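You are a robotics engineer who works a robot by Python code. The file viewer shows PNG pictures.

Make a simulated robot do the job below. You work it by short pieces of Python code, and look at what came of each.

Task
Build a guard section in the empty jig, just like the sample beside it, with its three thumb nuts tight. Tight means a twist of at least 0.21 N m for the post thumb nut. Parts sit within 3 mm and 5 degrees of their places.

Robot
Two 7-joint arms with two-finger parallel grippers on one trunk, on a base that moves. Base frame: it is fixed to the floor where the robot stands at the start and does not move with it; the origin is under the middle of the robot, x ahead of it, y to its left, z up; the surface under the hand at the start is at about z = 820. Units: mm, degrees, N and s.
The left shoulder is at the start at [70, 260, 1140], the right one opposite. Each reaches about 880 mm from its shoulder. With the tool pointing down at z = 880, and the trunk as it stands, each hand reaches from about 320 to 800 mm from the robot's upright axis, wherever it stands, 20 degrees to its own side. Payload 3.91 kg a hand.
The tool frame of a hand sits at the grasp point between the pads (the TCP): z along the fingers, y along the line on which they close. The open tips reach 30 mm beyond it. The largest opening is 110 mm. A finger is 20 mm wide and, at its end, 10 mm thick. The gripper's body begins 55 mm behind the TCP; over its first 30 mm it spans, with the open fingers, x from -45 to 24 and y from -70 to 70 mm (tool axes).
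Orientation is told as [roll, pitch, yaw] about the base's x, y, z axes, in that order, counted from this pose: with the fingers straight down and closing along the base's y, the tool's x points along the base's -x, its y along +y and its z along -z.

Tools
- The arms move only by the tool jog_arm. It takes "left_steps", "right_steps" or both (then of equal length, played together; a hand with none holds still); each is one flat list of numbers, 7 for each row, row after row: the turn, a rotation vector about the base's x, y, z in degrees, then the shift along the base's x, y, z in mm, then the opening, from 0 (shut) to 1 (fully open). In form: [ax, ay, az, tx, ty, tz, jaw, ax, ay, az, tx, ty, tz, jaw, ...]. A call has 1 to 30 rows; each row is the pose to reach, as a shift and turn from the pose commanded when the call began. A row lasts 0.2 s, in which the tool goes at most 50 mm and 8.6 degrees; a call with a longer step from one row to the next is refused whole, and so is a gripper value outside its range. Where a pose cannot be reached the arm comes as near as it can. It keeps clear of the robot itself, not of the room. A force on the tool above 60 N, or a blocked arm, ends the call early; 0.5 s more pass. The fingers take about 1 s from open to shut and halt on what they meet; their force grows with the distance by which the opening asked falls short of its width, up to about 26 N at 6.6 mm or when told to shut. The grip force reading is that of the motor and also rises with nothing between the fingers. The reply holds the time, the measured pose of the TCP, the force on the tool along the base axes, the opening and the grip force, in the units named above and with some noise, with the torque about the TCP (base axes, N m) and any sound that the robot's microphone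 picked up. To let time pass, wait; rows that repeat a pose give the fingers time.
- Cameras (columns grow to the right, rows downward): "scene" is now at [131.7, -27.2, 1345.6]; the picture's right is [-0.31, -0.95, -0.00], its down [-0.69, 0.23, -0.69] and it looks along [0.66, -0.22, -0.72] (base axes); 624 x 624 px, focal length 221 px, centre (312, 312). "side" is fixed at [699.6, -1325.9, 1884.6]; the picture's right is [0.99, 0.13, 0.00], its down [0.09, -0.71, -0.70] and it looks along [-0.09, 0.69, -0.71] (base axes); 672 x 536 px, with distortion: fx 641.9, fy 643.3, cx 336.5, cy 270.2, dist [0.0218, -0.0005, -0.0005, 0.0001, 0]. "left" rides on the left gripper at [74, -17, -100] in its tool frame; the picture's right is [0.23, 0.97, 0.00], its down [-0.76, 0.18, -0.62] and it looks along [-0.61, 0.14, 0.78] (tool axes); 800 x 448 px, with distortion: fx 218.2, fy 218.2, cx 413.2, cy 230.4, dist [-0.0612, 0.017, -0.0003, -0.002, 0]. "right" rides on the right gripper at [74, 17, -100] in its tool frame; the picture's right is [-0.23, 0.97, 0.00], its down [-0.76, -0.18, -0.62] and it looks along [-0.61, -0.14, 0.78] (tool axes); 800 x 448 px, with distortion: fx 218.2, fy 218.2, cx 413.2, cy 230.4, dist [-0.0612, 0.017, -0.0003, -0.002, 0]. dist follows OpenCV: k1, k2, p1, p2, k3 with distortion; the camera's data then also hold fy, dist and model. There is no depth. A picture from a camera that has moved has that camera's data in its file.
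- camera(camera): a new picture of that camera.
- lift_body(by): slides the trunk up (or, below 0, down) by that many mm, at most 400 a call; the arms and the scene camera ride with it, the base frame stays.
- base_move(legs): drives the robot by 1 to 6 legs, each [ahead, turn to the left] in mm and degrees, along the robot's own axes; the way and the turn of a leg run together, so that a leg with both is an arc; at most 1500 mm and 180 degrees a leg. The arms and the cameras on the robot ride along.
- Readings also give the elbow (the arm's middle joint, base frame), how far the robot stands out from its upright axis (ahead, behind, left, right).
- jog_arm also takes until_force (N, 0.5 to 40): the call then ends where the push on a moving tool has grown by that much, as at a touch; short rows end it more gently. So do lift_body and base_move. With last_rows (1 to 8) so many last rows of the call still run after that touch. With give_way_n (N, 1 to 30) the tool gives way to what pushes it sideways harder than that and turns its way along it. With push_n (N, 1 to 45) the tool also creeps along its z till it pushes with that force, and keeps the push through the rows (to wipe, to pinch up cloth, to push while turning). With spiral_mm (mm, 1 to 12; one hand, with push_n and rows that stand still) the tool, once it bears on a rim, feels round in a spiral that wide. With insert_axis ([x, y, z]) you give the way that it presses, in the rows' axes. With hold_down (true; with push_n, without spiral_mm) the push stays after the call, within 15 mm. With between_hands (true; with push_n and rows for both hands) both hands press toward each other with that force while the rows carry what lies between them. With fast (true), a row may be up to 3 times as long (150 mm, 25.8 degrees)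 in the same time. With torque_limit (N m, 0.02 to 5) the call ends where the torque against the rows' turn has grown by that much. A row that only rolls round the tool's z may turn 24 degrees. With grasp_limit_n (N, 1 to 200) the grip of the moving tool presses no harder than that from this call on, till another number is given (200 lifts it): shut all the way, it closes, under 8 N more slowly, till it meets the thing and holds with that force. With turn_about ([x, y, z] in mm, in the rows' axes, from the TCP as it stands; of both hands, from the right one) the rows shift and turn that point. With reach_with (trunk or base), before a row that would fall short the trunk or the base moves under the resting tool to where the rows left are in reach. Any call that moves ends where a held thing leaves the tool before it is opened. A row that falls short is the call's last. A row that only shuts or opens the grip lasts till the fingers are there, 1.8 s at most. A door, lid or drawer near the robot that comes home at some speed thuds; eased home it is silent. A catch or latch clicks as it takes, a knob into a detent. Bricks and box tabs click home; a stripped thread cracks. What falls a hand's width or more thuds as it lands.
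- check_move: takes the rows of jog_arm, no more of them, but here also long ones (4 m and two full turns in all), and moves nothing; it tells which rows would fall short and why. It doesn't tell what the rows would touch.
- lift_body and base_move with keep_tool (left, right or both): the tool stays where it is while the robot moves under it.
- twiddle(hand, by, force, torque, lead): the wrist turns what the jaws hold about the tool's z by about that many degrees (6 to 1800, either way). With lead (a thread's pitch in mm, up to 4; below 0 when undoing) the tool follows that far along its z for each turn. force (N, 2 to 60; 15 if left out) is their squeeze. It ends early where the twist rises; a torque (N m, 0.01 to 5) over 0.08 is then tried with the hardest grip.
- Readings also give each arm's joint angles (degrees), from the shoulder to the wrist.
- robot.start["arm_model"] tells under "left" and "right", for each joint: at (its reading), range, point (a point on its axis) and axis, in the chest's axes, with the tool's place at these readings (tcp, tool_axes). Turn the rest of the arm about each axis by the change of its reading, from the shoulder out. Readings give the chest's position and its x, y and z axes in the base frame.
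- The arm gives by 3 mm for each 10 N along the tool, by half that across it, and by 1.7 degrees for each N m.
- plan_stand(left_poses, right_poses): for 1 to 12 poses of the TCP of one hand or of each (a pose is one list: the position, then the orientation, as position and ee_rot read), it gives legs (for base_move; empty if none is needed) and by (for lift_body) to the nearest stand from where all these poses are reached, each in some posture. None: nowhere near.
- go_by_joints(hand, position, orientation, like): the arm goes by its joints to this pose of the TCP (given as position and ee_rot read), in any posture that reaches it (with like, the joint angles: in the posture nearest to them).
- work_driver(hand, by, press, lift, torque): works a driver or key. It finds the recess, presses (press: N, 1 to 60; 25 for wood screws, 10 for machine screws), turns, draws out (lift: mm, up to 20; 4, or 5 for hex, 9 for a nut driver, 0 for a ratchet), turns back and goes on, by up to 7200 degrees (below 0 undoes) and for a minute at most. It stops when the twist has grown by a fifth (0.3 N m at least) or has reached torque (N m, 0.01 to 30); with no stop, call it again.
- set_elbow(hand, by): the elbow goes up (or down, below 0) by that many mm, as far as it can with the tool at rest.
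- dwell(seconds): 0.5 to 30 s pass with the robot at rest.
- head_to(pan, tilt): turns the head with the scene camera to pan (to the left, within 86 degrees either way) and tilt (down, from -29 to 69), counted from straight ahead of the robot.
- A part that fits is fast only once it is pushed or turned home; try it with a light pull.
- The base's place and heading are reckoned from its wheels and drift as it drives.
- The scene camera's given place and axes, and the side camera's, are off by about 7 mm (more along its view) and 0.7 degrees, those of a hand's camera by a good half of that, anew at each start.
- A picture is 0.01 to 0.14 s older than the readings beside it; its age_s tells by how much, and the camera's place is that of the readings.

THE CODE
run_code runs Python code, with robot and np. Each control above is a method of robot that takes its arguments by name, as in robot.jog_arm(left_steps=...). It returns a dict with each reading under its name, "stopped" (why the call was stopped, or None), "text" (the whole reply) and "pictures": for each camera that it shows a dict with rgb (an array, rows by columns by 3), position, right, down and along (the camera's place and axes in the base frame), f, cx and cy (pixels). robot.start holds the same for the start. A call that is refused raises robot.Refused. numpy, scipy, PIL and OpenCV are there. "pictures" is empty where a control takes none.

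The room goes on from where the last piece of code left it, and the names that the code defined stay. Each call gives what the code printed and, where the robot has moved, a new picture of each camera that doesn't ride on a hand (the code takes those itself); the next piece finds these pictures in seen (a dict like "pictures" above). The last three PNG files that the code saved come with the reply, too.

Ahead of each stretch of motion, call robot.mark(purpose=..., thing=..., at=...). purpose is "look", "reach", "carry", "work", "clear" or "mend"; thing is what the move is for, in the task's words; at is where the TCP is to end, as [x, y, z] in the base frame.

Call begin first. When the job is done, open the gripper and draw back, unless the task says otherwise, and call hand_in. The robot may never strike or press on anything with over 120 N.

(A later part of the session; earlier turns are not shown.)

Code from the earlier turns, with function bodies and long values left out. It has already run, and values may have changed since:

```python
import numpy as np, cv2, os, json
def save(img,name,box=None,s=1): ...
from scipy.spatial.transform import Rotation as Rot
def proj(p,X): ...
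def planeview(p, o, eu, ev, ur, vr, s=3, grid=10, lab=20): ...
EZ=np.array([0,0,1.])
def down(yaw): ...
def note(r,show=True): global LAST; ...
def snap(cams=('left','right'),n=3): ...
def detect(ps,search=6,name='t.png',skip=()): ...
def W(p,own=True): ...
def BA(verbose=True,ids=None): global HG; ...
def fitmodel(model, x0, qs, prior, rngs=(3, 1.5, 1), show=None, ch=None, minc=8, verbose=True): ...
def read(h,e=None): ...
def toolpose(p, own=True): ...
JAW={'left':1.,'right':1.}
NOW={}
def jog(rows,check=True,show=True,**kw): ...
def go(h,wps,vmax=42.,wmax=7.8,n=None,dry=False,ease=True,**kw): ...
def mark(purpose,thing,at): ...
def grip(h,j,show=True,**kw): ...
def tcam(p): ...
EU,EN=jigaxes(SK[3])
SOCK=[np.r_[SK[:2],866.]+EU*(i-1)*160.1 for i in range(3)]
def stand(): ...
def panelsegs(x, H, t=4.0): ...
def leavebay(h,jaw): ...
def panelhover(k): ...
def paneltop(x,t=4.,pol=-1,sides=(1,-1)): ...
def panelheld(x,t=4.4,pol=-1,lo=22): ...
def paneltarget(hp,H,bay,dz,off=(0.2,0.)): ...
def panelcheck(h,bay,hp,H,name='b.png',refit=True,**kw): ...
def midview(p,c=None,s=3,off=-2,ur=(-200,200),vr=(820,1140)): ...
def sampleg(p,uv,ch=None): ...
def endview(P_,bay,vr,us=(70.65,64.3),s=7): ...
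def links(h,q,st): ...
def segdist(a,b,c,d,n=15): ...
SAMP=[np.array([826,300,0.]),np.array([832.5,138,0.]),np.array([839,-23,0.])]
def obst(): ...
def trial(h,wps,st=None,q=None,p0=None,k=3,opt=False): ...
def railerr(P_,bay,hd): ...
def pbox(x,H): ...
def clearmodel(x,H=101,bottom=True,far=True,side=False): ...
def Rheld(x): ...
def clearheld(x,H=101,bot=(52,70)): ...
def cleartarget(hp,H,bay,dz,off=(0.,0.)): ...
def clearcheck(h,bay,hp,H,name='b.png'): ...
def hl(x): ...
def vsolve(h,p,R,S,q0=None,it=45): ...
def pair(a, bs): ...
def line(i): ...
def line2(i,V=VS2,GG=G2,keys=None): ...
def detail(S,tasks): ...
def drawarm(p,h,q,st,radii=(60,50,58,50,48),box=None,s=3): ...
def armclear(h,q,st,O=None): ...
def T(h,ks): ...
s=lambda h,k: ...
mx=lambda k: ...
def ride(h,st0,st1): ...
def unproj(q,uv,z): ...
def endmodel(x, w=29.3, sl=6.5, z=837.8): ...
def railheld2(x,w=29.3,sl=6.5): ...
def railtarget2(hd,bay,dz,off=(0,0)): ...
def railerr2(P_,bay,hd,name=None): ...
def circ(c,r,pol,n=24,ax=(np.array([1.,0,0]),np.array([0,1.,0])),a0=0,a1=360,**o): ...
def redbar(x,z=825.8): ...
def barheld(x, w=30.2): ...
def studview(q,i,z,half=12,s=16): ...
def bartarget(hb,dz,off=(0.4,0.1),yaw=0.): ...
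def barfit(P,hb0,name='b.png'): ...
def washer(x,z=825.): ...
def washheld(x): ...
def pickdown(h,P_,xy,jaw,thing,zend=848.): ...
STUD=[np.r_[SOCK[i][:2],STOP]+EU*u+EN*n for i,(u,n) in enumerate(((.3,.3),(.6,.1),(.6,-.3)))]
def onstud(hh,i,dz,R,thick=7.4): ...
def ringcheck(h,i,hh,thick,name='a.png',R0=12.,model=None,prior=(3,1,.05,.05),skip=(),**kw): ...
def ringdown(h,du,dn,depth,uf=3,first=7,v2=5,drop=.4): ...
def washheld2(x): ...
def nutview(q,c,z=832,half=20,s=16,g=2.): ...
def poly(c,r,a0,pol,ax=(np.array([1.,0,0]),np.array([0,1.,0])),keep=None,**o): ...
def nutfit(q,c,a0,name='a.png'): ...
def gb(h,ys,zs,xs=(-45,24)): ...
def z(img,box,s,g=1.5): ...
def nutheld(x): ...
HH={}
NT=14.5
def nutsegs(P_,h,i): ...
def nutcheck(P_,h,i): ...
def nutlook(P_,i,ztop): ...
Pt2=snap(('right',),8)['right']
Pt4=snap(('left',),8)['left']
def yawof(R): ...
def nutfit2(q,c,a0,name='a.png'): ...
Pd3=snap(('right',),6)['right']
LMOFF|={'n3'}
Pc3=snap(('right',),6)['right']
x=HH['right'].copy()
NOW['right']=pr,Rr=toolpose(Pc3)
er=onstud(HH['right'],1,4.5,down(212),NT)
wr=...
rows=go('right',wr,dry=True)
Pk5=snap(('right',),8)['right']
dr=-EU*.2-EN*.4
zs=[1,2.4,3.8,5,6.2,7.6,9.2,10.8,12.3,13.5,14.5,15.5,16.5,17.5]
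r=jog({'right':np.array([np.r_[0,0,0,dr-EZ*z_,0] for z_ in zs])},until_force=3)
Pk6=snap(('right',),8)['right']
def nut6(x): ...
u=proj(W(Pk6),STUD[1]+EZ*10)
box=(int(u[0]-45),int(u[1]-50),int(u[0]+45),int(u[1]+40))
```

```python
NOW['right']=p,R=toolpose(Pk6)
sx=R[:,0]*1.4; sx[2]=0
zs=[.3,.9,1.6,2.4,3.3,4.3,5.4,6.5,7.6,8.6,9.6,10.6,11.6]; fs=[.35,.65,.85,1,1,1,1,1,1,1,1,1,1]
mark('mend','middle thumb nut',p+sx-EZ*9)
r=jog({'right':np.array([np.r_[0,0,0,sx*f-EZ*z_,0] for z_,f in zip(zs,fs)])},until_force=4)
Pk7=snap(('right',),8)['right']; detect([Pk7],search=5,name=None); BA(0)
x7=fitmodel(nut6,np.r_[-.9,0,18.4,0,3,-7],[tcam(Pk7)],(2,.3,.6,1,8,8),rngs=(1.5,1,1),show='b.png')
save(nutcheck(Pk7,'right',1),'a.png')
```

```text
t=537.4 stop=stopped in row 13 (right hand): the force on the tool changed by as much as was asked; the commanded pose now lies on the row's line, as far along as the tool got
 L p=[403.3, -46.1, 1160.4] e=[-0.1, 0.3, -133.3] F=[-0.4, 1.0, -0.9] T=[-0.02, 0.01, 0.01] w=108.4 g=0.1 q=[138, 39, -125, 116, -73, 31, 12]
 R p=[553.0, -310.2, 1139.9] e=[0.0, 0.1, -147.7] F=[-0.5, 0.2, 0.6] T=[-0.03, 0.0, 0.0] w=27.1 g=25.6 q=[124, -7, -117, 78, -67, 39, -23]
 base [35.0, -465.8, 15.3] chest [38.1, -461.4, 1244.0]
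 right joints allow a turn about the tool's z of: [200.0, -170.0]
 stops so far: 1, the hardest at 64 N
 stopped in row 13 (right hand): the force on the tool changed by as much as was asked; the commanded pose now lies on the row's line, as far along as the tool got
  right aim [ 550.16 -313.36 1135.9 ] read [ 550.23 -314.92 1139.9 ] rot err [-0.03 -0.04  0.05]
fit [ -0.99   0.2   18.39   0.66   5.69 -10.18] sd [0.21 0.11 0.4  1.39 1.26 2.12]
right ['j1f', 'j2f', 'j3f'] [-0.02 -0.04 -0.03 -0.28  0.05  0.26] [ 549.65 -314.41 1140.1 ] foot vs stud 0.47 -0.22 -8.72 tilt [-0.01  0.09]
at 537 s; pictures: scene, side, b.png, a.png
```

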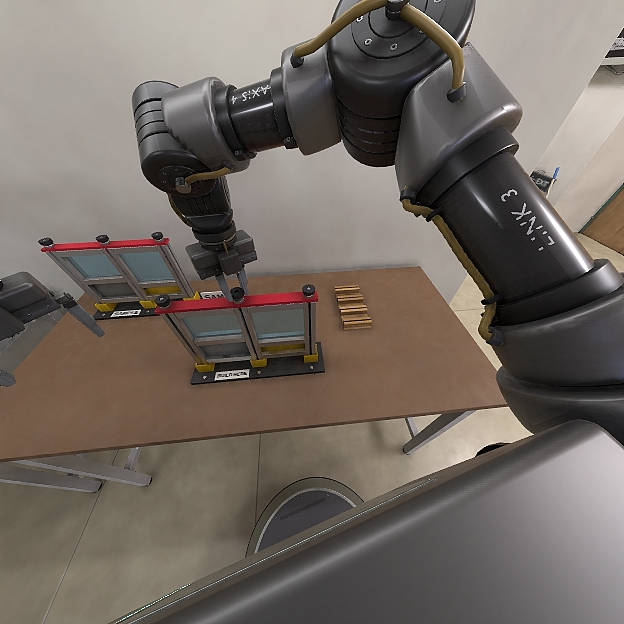

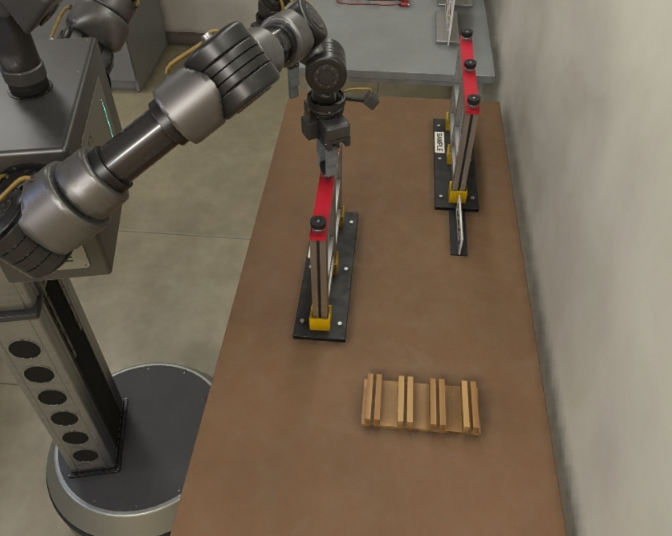

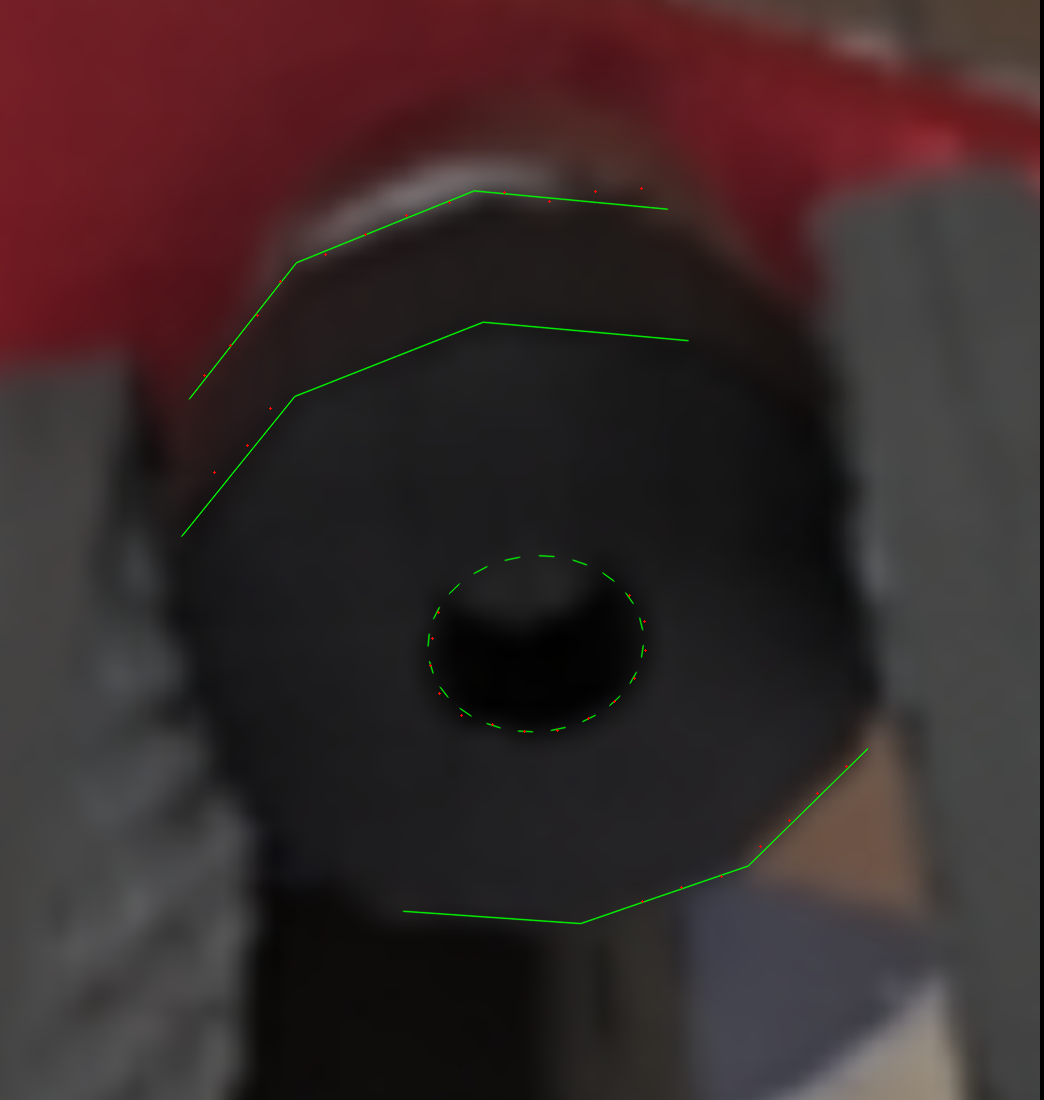

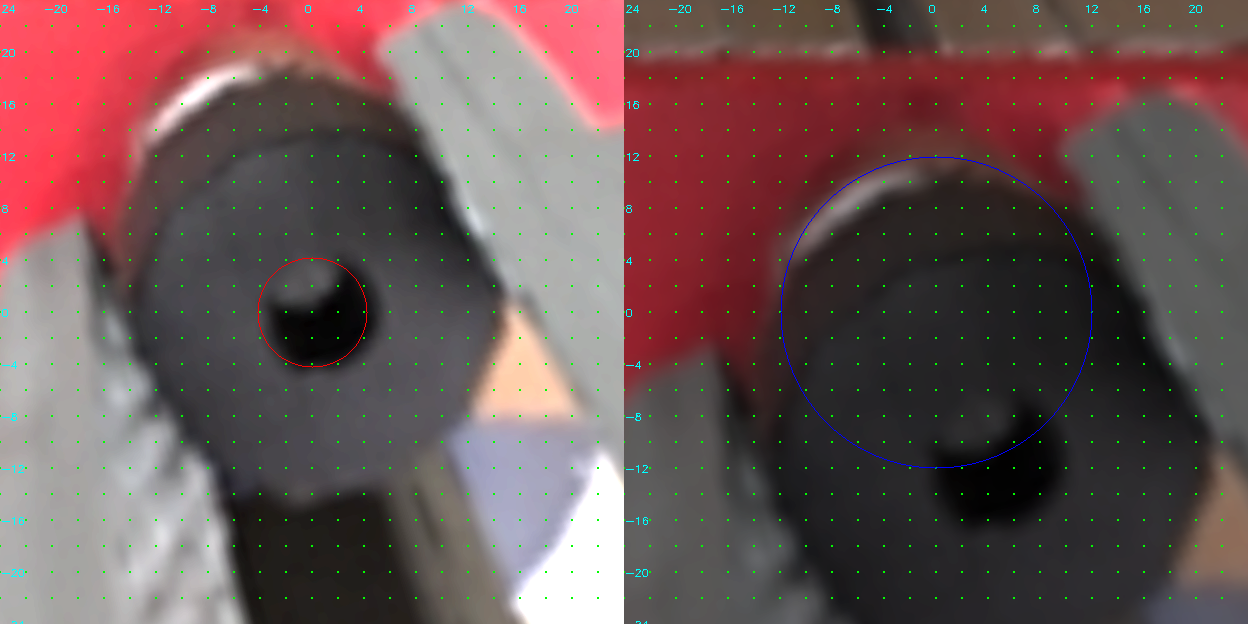

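```python
NOW['right']=toolpose(Pk7)
r=grip('right',.34)
Pk8=snap(('right',),8)['right']; detect([Pk8],search=5,name=None); BA(0)
x8=fitmodel(nut6,np.r_[-.3,0,19,0,1,-7],[tcam(Pk8)],(2,2,1,4,8,10),rngs=(2,1.5,1,1),show='b.png')
save(nutlook(Pk8,1,1121),'a.png')
```

```text
t=538.0 stop=None
 L p=[403.4, -46.0, 1160.5] e=[-0.1, 0.3, -133.3] F=[0.2, 0.3, 0.3] T=[-0.01, 0.0, 0.0] w=108.4 g=0.0 q=[138, 39, -125, 116, -73, 31, 12]
 R p=[553.3, -309.8, 1139.6] e=[0.0, -0.1, -147.9] F=[0.4, -0.1, -0.3] T=[0.0, -0.01, 0.01] w=37.4 g=0.0 q=[124, -7, -117, 78, -67, 39, -23]
 base [35.0, -465.8, 15.3] chest [38.1, -461.3, 1244.0]
 left_mean force: [0.22, -0.04, -0.17]
 right_mean force: [-0.08, -0.37, -0.08]
 right joints allow a turn about the tool's z of: [200.0, -170.0]
 stops so far: 1, the hardest at 64 N
  right aim [ 549.65 -314.41 1140.1 ] read [ 550.52 -314.51 1139.6 ] rot err [-0.15  0.07 -0.18]
fit [-0.21  0.02 19.52  0.45 -3.   -7.71] sd [0.21 0.13 0.43 1.51 0.61 1.48]
['j1f', 'j2f', 'j3f'] [-0.01 -0.01 -0.08 -0.27  0.06  0.05] tool [ 550.13 -314.01 1139.97] tool-stud -0.24903554120155258 1.0483376396530684 yaw -147.816125931519
at 538 s; pictures: scene, side, b.png, a.png
```

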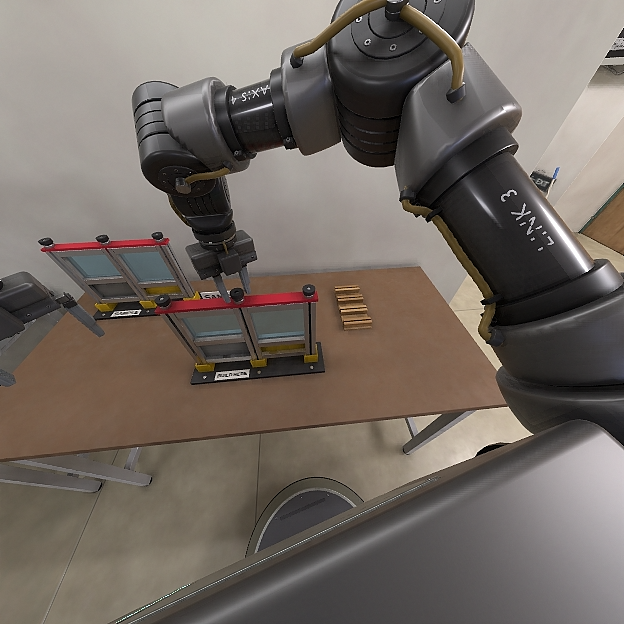

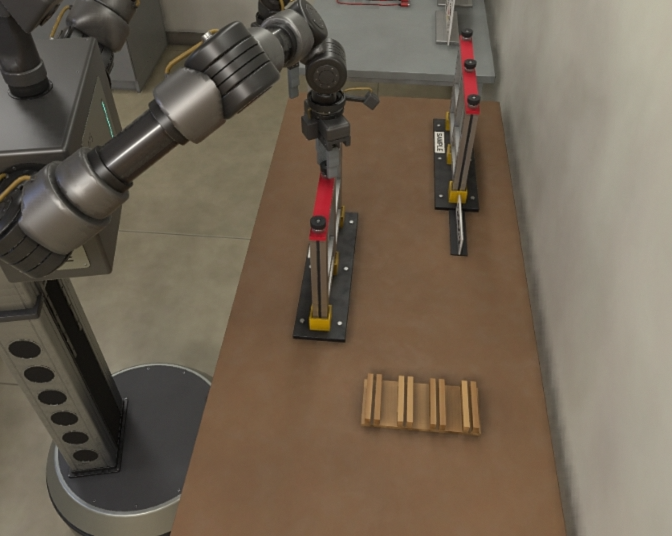

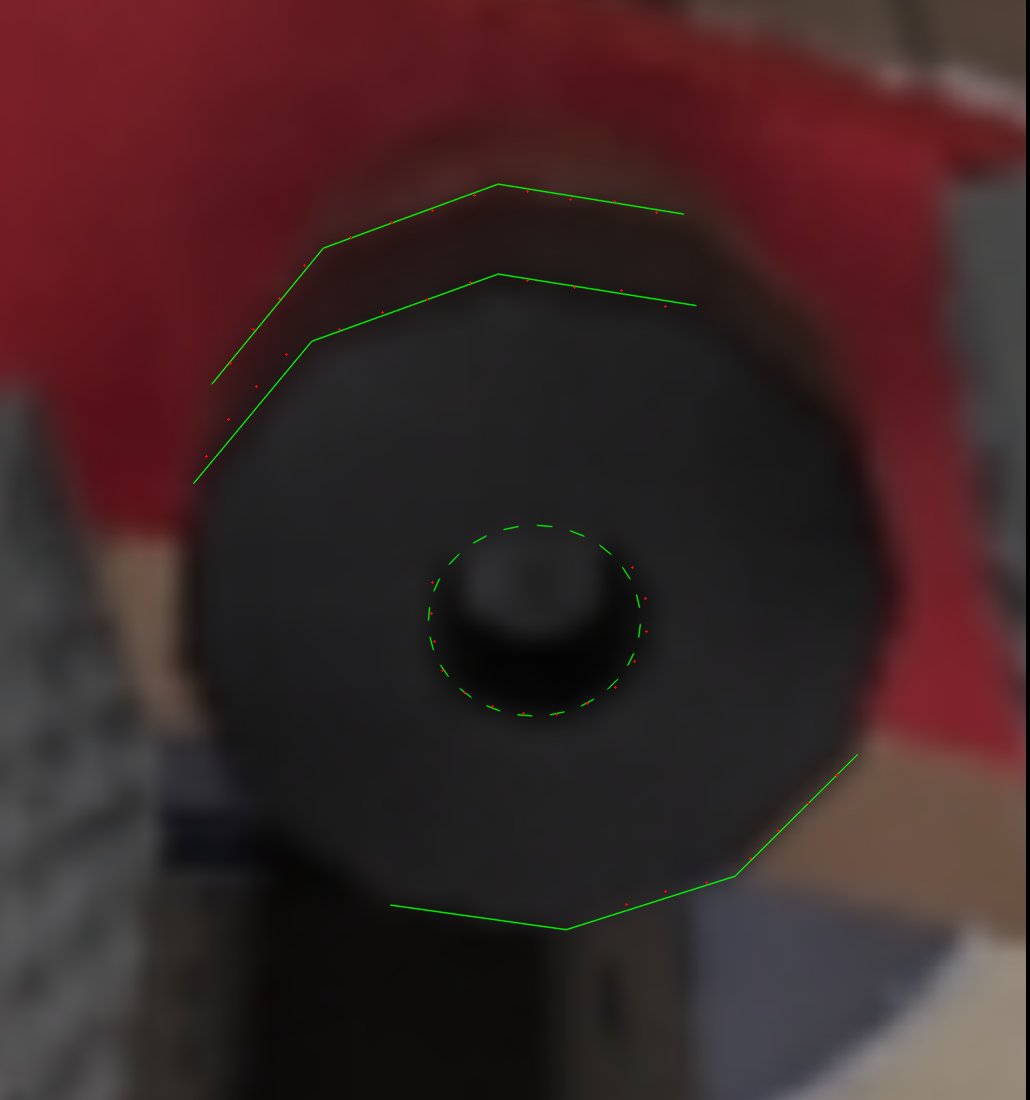

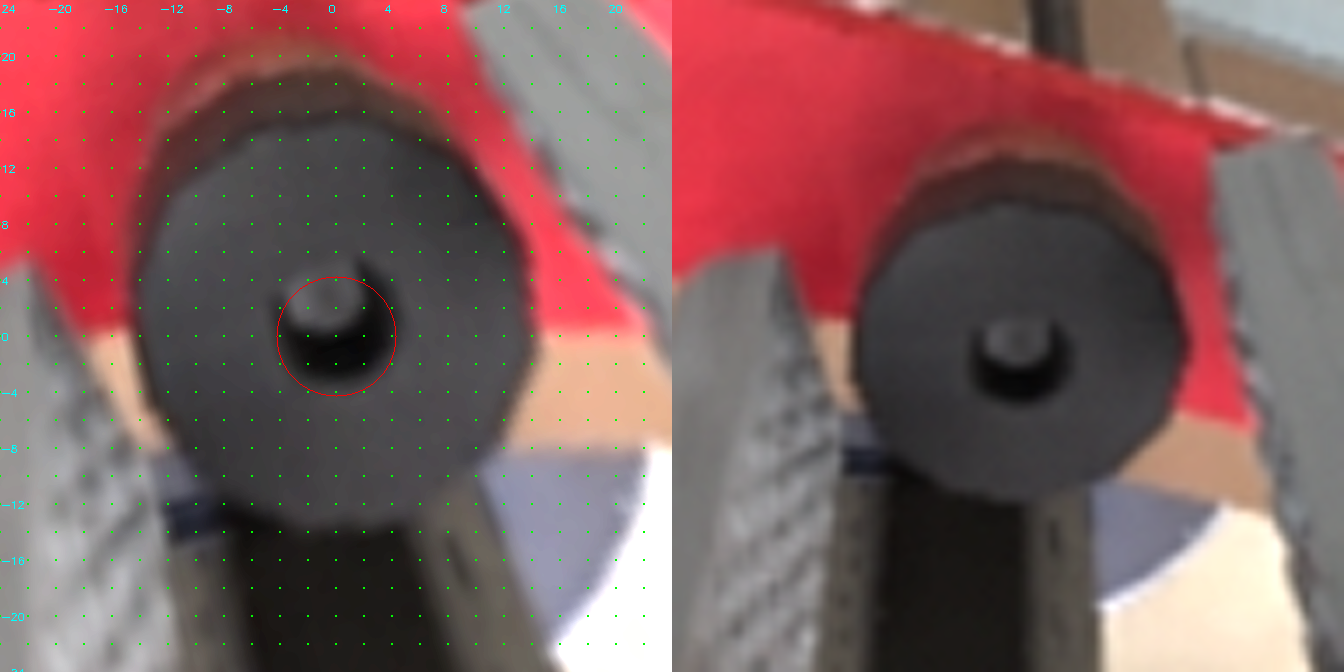

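```python
NOW['right']=toolpose(Pk8)
mark('work','middle thumb nut',NOW['right'][0]-EZ*5)
r=note(robot.twiddle(hand='right',by=1800,force=15,torque=0.32,lead=1.4)); print('\n'.join(l for l in r['text'].split('\n') if not l.startswith(('left_','right_'))))
NOW['right']=read('right'); JAW['right']=r['right_width']/110
Pt5=snap(('right',),8)['right']; detect([Pt5],search=5,name=None); BA(0)
save(nutlook(Pt5,1,1116),'a.png')
```

```text
t=598.1 stop=None
 L p=[403.4, -46.0, 1160.4] e=[-0.1, 0.3, -133.3] F=[1.0, 0.0, -0.3] T=[0.0, 0.03, -0.01] w=108.4 g=0.0 q=[138, 39, -125, 116, -73, 31, 12]
 R p=[551.9, -309.2, 1136.6] e=[-0.9, -0.3, 31.4] F=[-1.6, 0.2, 0.0] T=[-0.04, -0.04, 0.0] w=42.2 g=0.0 q=[116, -6, -102, 72, -85, 28, 150]
 base [35.0, -465.8, 15.3] chest [38.2, -461.4, 1244.0]
 left_mean force: [-0.03, -0.03, 0.29]
 right_mean force: [-0.19, 0.06, 0.14]
 stops so far: 1, the hardest at 64 N
 fingers rolled: 1080.0
 strokes: 7
clock: 598.1
trunk travel left (down, up): [-754.0, 186.0]
robot x, y, heading: [35.0, -465.8, 15.3]
stands out: [584.0, 284.0, 559.0, 323.0]
chest position: [38.2, -461.4, 1244.0]
chest axes: [[0.9656, 0.2601, -0.0002], [-0.2601, 0.9656, -0.0001], [0.0001, 0.0002, 1.0]]
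head pan, tilt: [-18.2, 46.3]
stops so far: 1, the hardest at 64 N
fingers rolled: 1080.0
strokes: 7
['j1n', 'j2n', 'j3n'] [ 0.04 -0.03  0.04  0.13 -0.09 -0.29] tool [ 549.1  -313.56 1136.22] tool-stud -0.7364650466203995 0.0404670463951919 yaw 31.361522309749407
at 598 s; pictures: scene, side, a.png
```

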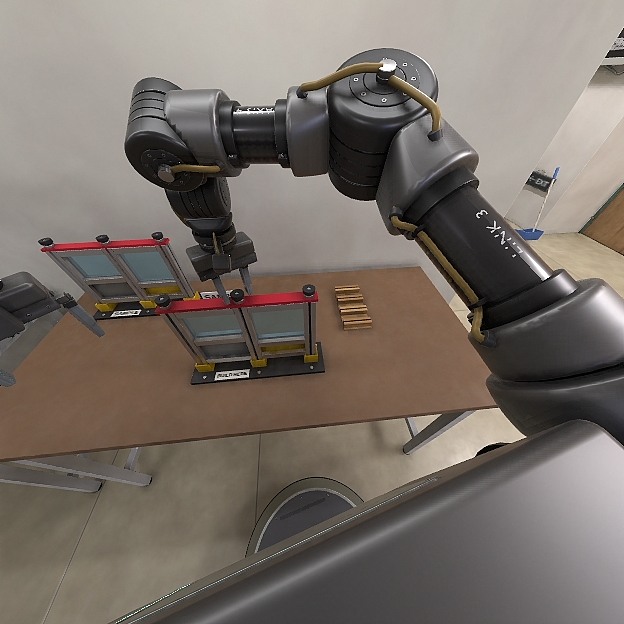

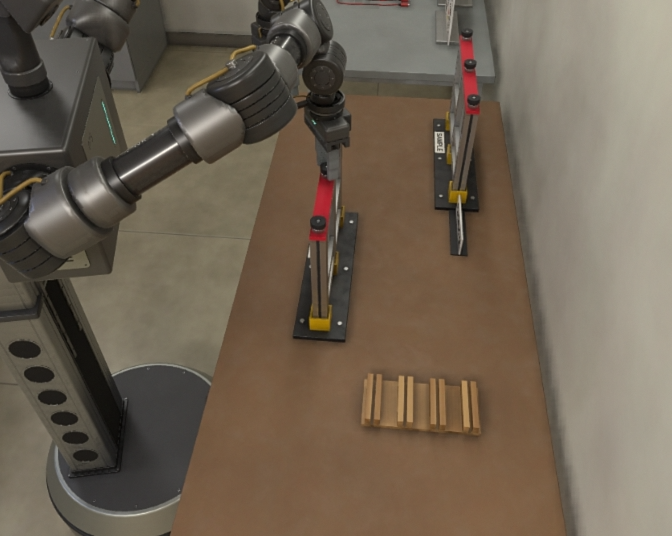

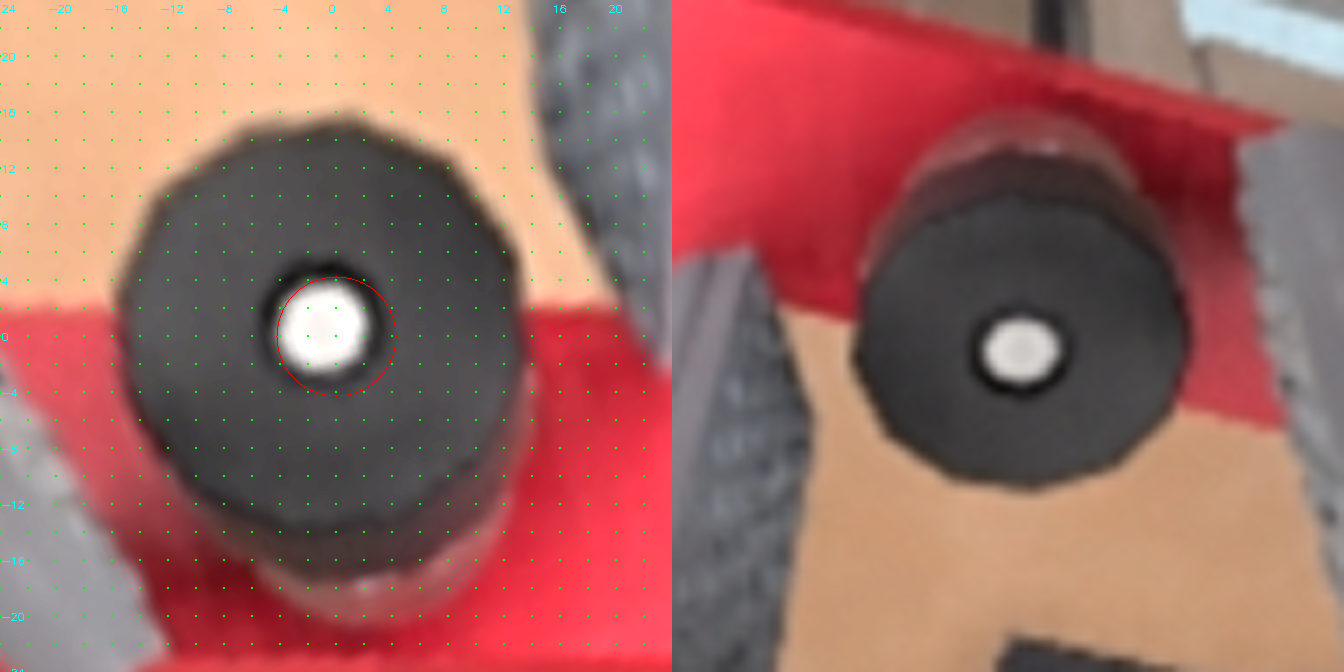

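```python
r=note(robot.twiddle(hand='right',by=720,force=15,torque=0.32,lead=1.4)); print('\n'.join(l for l in r['text'].split('\n') if not l.startswith(('left_','right_'))))
NOW['right']=read('right'); JAW['right']=r['right_width']/110
Pt6=snap(('right',),8)['right']; detect([Pt6],search=5,name=None); BA(0)
save(nutlook(Pt6,1,1116),'a.png')
```

```text
t=635.6 stop=the twist at the wrist rose to the torque asked for
 L p=[403.4, -46.0, 1160.4] e=[-0.1, 0.3, -133.3] F=[-0.1, -0.4, 0.5] T=[0.01, -0.01, 0.0] w=108.4 g=0.1 q=[138, 39, -125, 116, -73, 31, 12]
 R p=[552.9, -310.4, 1135.8] e=[0.7, 0.7, -173.7] F=[-0.6, -0.3, 0.0] T=[0.02, 0.01, 0.0] w=41.7 g=0.0 q=[125, -8, -120, 79, -63, 40, 6]
 base [35.0, -465.8, 15.3] chest [38.2, -461.3, 1244.0]
 left_mean force: [-0.12, 0.37, 0.1]
 right_mean force: [0.0, -0.12, 0.17]
 stops so far: 1, the hardest at 64 N
 fingers rolled: 182.0
 strokes: 5
clock: 635.6
trunk travel left (down, up): [-754.0, 186.0]
robot x, y, heading: [35.0, -465.8, 15.3]
stands out: [634.0, 284.0, 559.0, 324.0]
chest position: [38.2, -461.3, 1244.0]
chest axes: [[0.9656, 0.2601, -0.0002], [-0.2601, 0.9656, -0.0002], [0.0001, 0.0002, 1.0]]
head pan, tilt: [-18.2, 46.3]
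stops so far: 1, the hardest at 64 N
fingers rolled: 182.0
strokes: 5
stopped: the twist at the wrist rose to the torque asked for
['j1f', 'j2f', 'j3f'] [-0.03 -0.06 -0.   -0.36 -0.09  0.57] tool [ 549.64 -313.75 1135.27] tool-stud -0.5253504579601612 0.5714864779812683 yaw -173.73031869037678
at 636 s; pictures: scene, side, a.png
```

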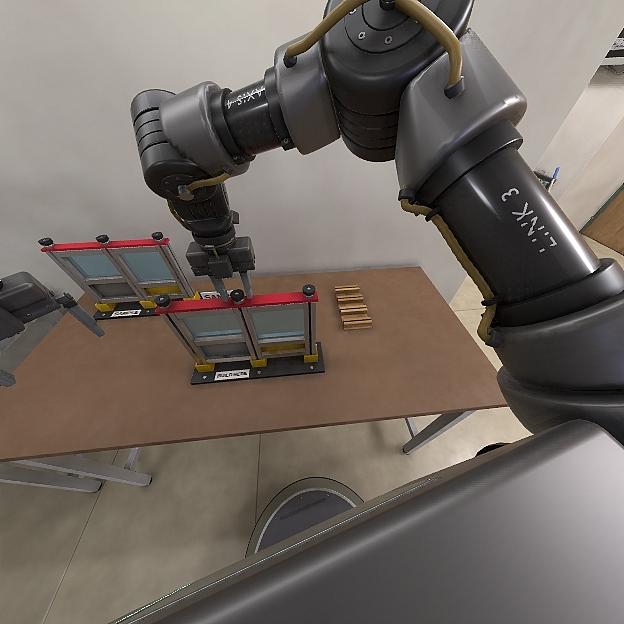

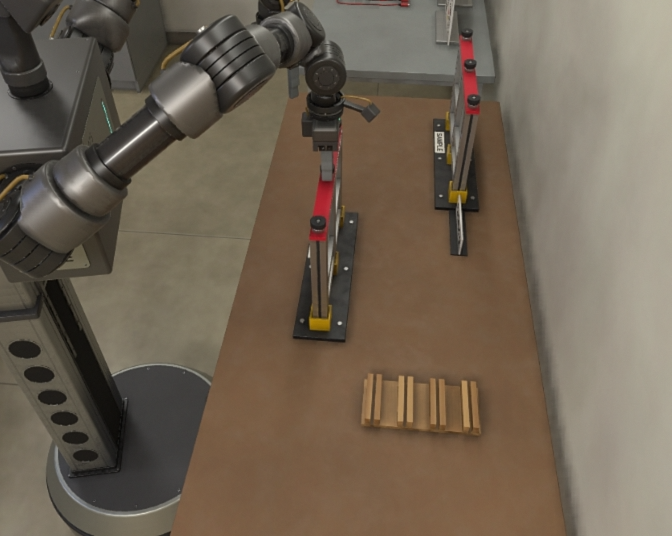

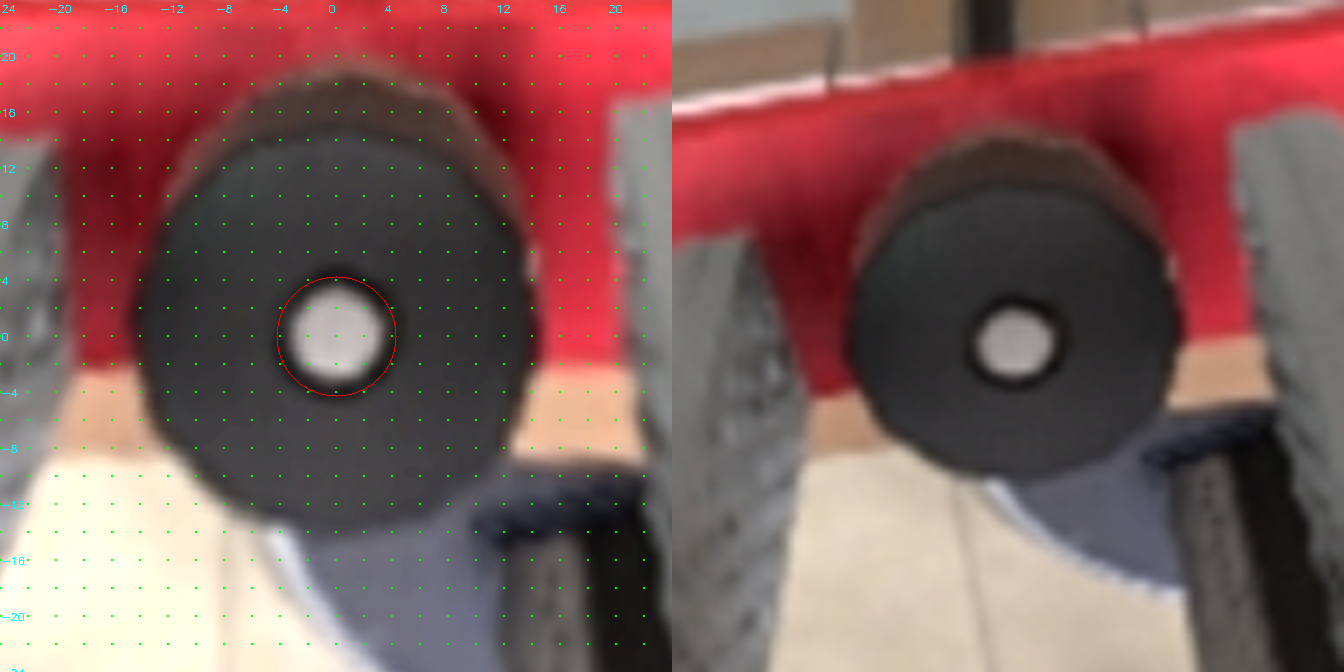

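```python
NOW['right']=pr,Rr=toolpose(Pt6); yr=yawof(Rr)
wr=[(pr+EZ*10,Rr,.40,10),(pr+EZ*36,down(yr),.44,16),(np.r_[512,-400,1182],down(yr),.7),(np.r_[470,-600,1160],down(yr),1.)]
trial('right',wr,k=3,opt=True)
rows=go('right',wr,dry=True); print(np.round(pr+rows[:,3:6]))
mark('clear','guard section',wr[-1][0])
r=jog({'right':rows})
Pf=snap(('scene','side','left','right'),8)
save(z(Pf['scene']['rgb'],(25,215,345,395),4,1.),'a.png')
save(z(Pf['side']['rgb'],(270,15,510,355),3.5,1.2),'b.png')
save(np.vstack([Pf['left']['rgb'],Pf['right']['rgb']]).astype(np.uint8),'c.png')
```

```text
[ 550 -314 1143] [ 127   -8 -121   79  -61   42    7] m 15 j2 err 0.0 self 148 (76, 'fl/post1')
   [ 540 -334 1178] [ 132   -5 -121   84  -60   45    8] m 18 j2 err 0.0 self 148 (113, 'fl/post1')
   [ 500 -442 1181] [ 137   12 -118  110  -58   38   16] m 26 j5 err 0.0 self 185 (126, 'fl/post2')
   [ 475 -558 1169] [ 142   29 -120  129  -60   33   16] m 15 j4 err 0.0 self 193 (140, 'fl/post2')
   [ 470 -600 1160] [ 143   35 -121  134  -62   31   13] m 10 j4 err 0.0 self 195 (156, 'fl/post2')
12 rows every row is in reach
[[ 550. -314. 1143.]
 [ 550. -314. 1155.]
 [ 550. -314. 1170.]
 [ 540. -334. 1178.]
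 [ 525. -367. 1181.]
 [ 511. -404. 1182.]
 [ 500. -442. 1181.]
 [ 490. -480. 1179.]
 [ 481. -519. 1175.]
 [ 475. -558. 1169.]
 [ 471. -587. 1163.]
 [ 470. -600. 1160.]]
t=638.5 stop=None
 L p=[403.5, -46.0, 1160.4] e=[-0.1, 0.2, -133.3] F=[-1.1, 0.1, 0.7] T=[0.01, -0.01, 0.04] w=108.4 g=0.0 q=[138, 39, -125, 116, -73, 30, 12]
 R p=[473.4, -595.9, 1161.6] e=[-0.2, 0.0, -173.6] F=[0.8, 0.8, -0.1] T=[-0.01, -0.02, 0.02] w=108.8 g=0.0 q=[139, 37, -115, 134, -68, 32, 13]
 base [35.0, -465.8, 15.3] chest [38.3, -461.4, 1244.4]
 right joints allow a turn about the tool's z of: [150.0, -180.0]
 stops so far: 1, the hardest at 64 N
  right aim [ 470. -600. 1160.] read [ 470.31 -600.5  1161.6 ] rot err [0.2  0.02 0.08]
at 638 s; pictures: scene, side, a.png, b.png, c.png
```

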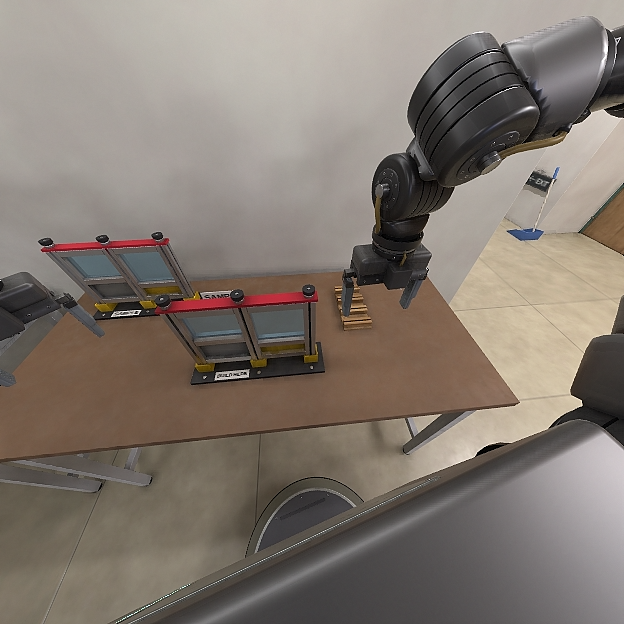

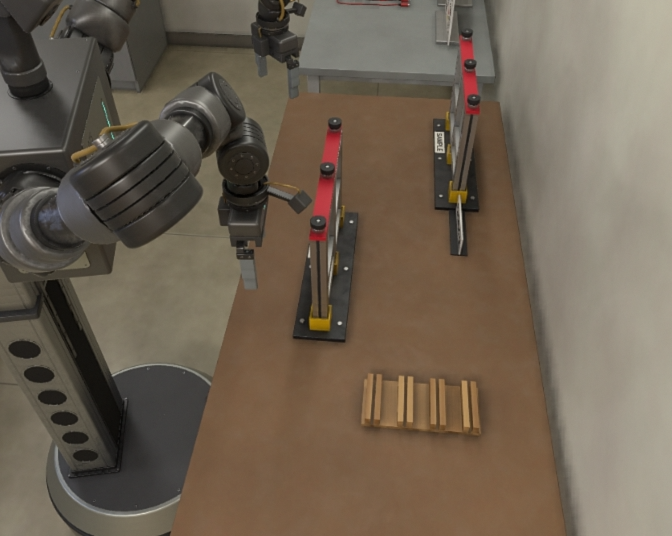

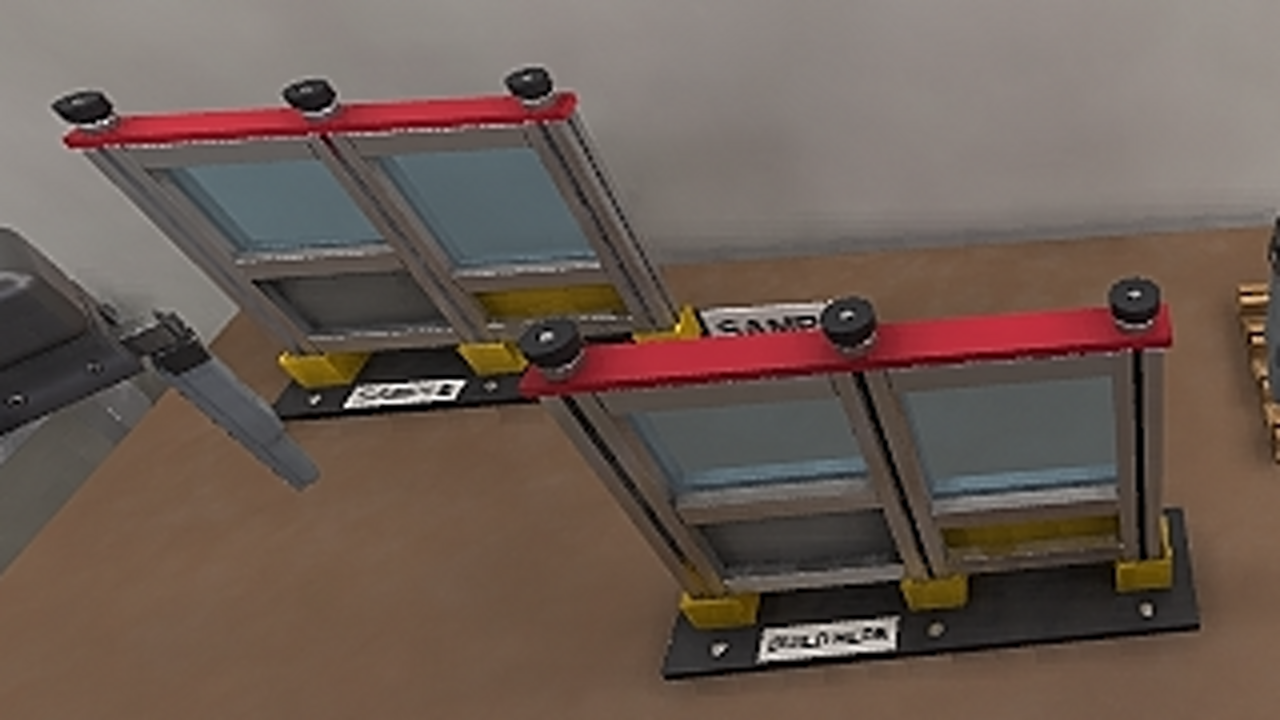

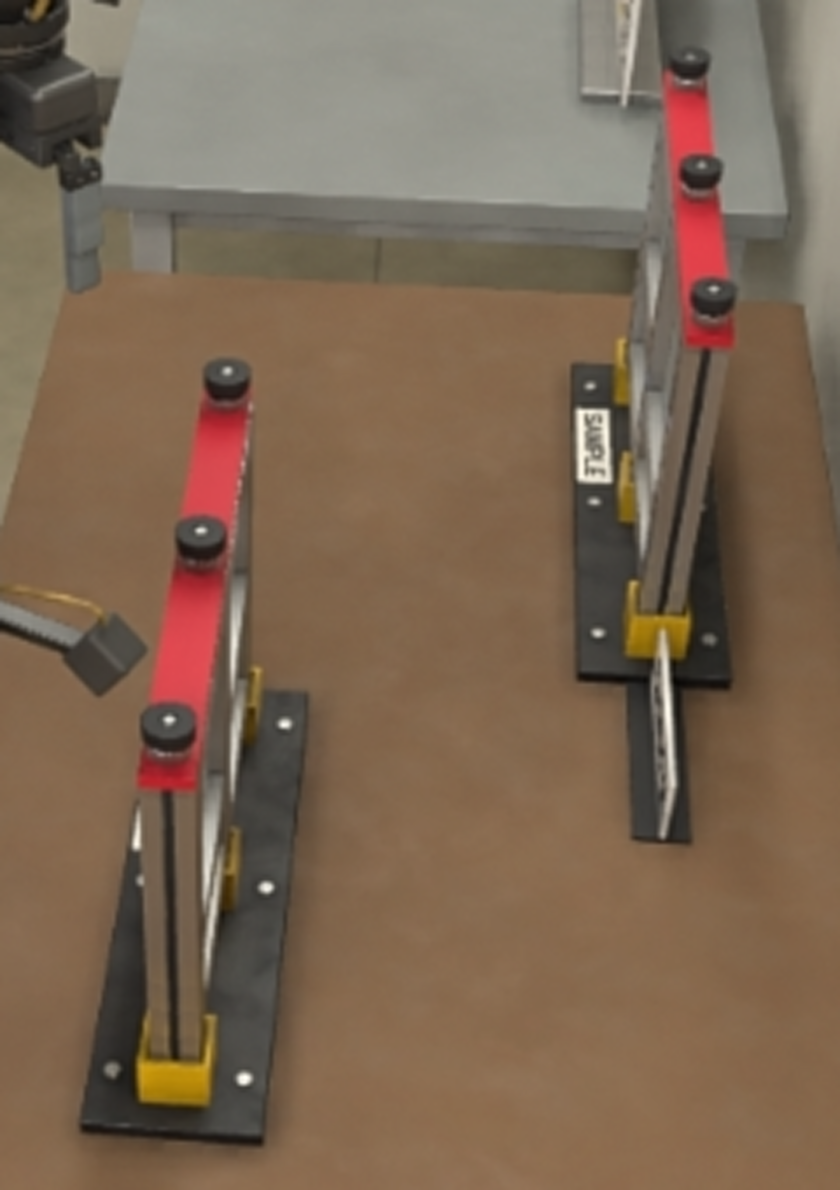

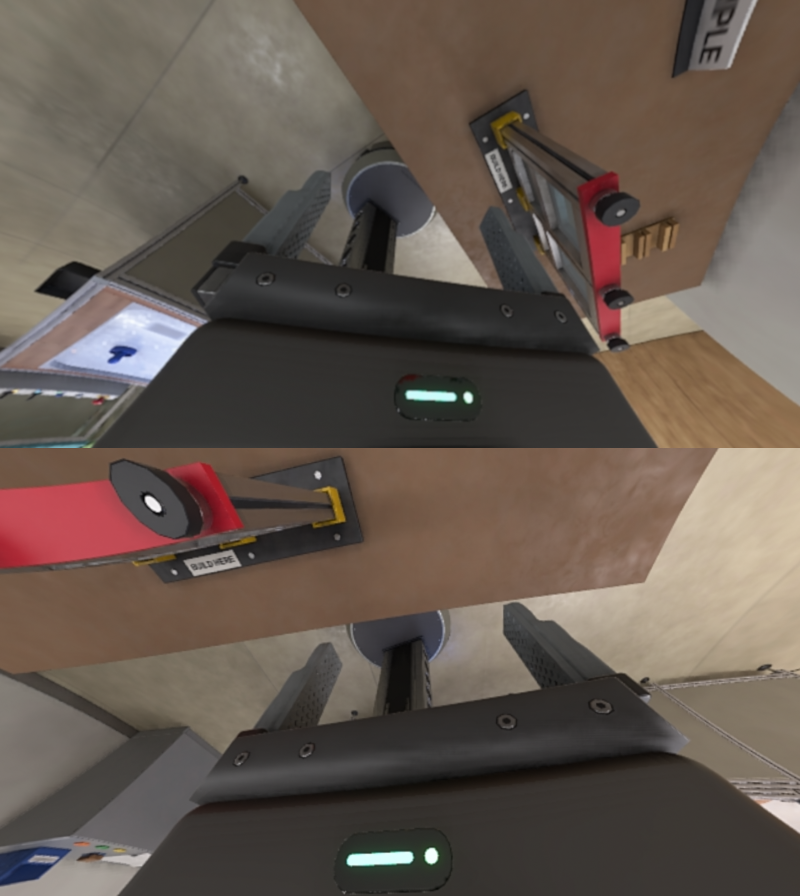

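```python
detect([Pf['scene']],search=5,name=None); BA(0)
q=W(Pf['scene'])
ims=[]
for S in (SAMP,SOCK):
    u=np.array(S[2])-np.array(S[0]); u[2]=0; u/=np.linalg.norm(u); nn=np.cross(EZ,u)
    c=np.r_[np.array(S[1])[:2],1000.]-nn*15
    ims.append(np.clip(planeview(q,c,u,EZ,(-200,200),(-180,135),2,grid=20,lab=40)*1.5,0,255).astype(np.uint8))
save(np.hstack(ims),'a.png')
for i,P_ in ((0,Pt4),(1,Pt6),(2,Pt2)): print(i,toolpose(P_)[0])
```

```text
0 [ 543.9  -154.48 1134.6 ]
1 [ 549.65 -313.75 1135.27]
2 [ 556.31 -473.33 1134.82]
at 638 s; pictures: a.png
```

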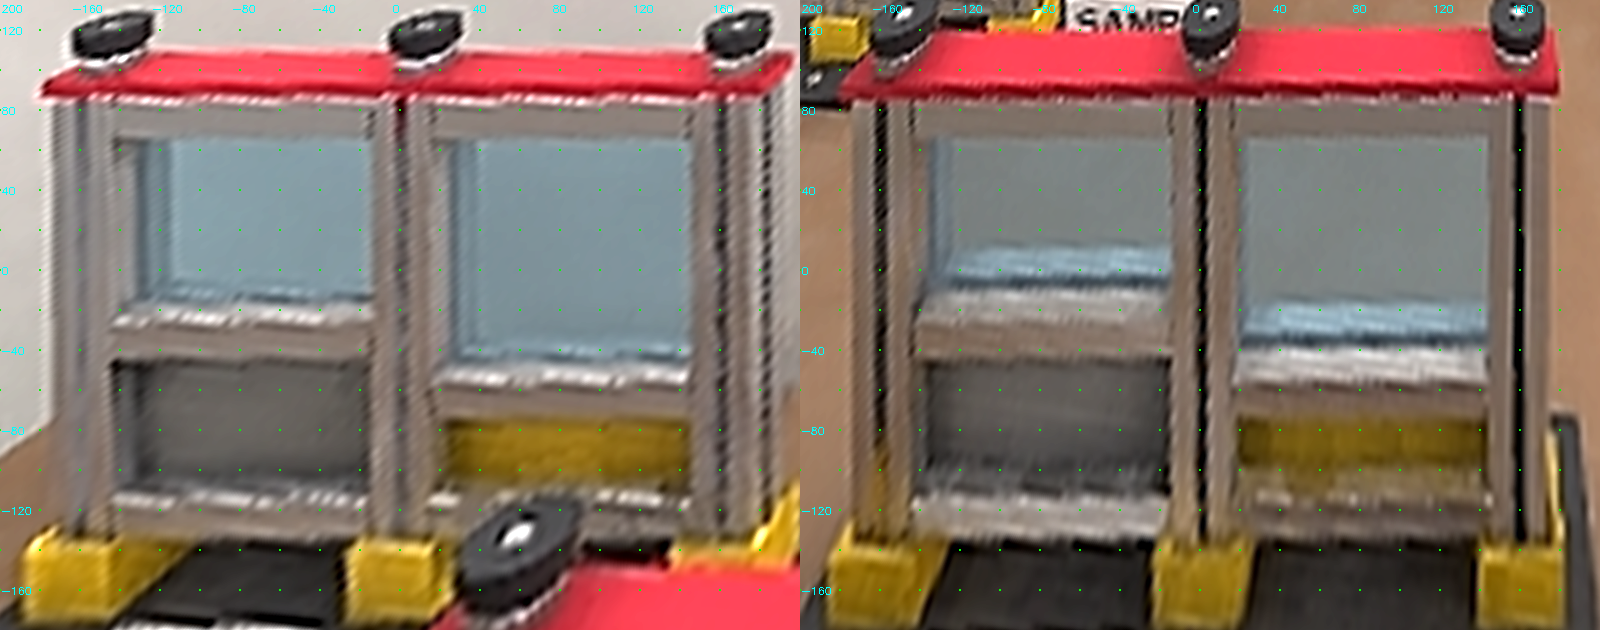

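Request:
hand_in()

```text
Handed in.
```

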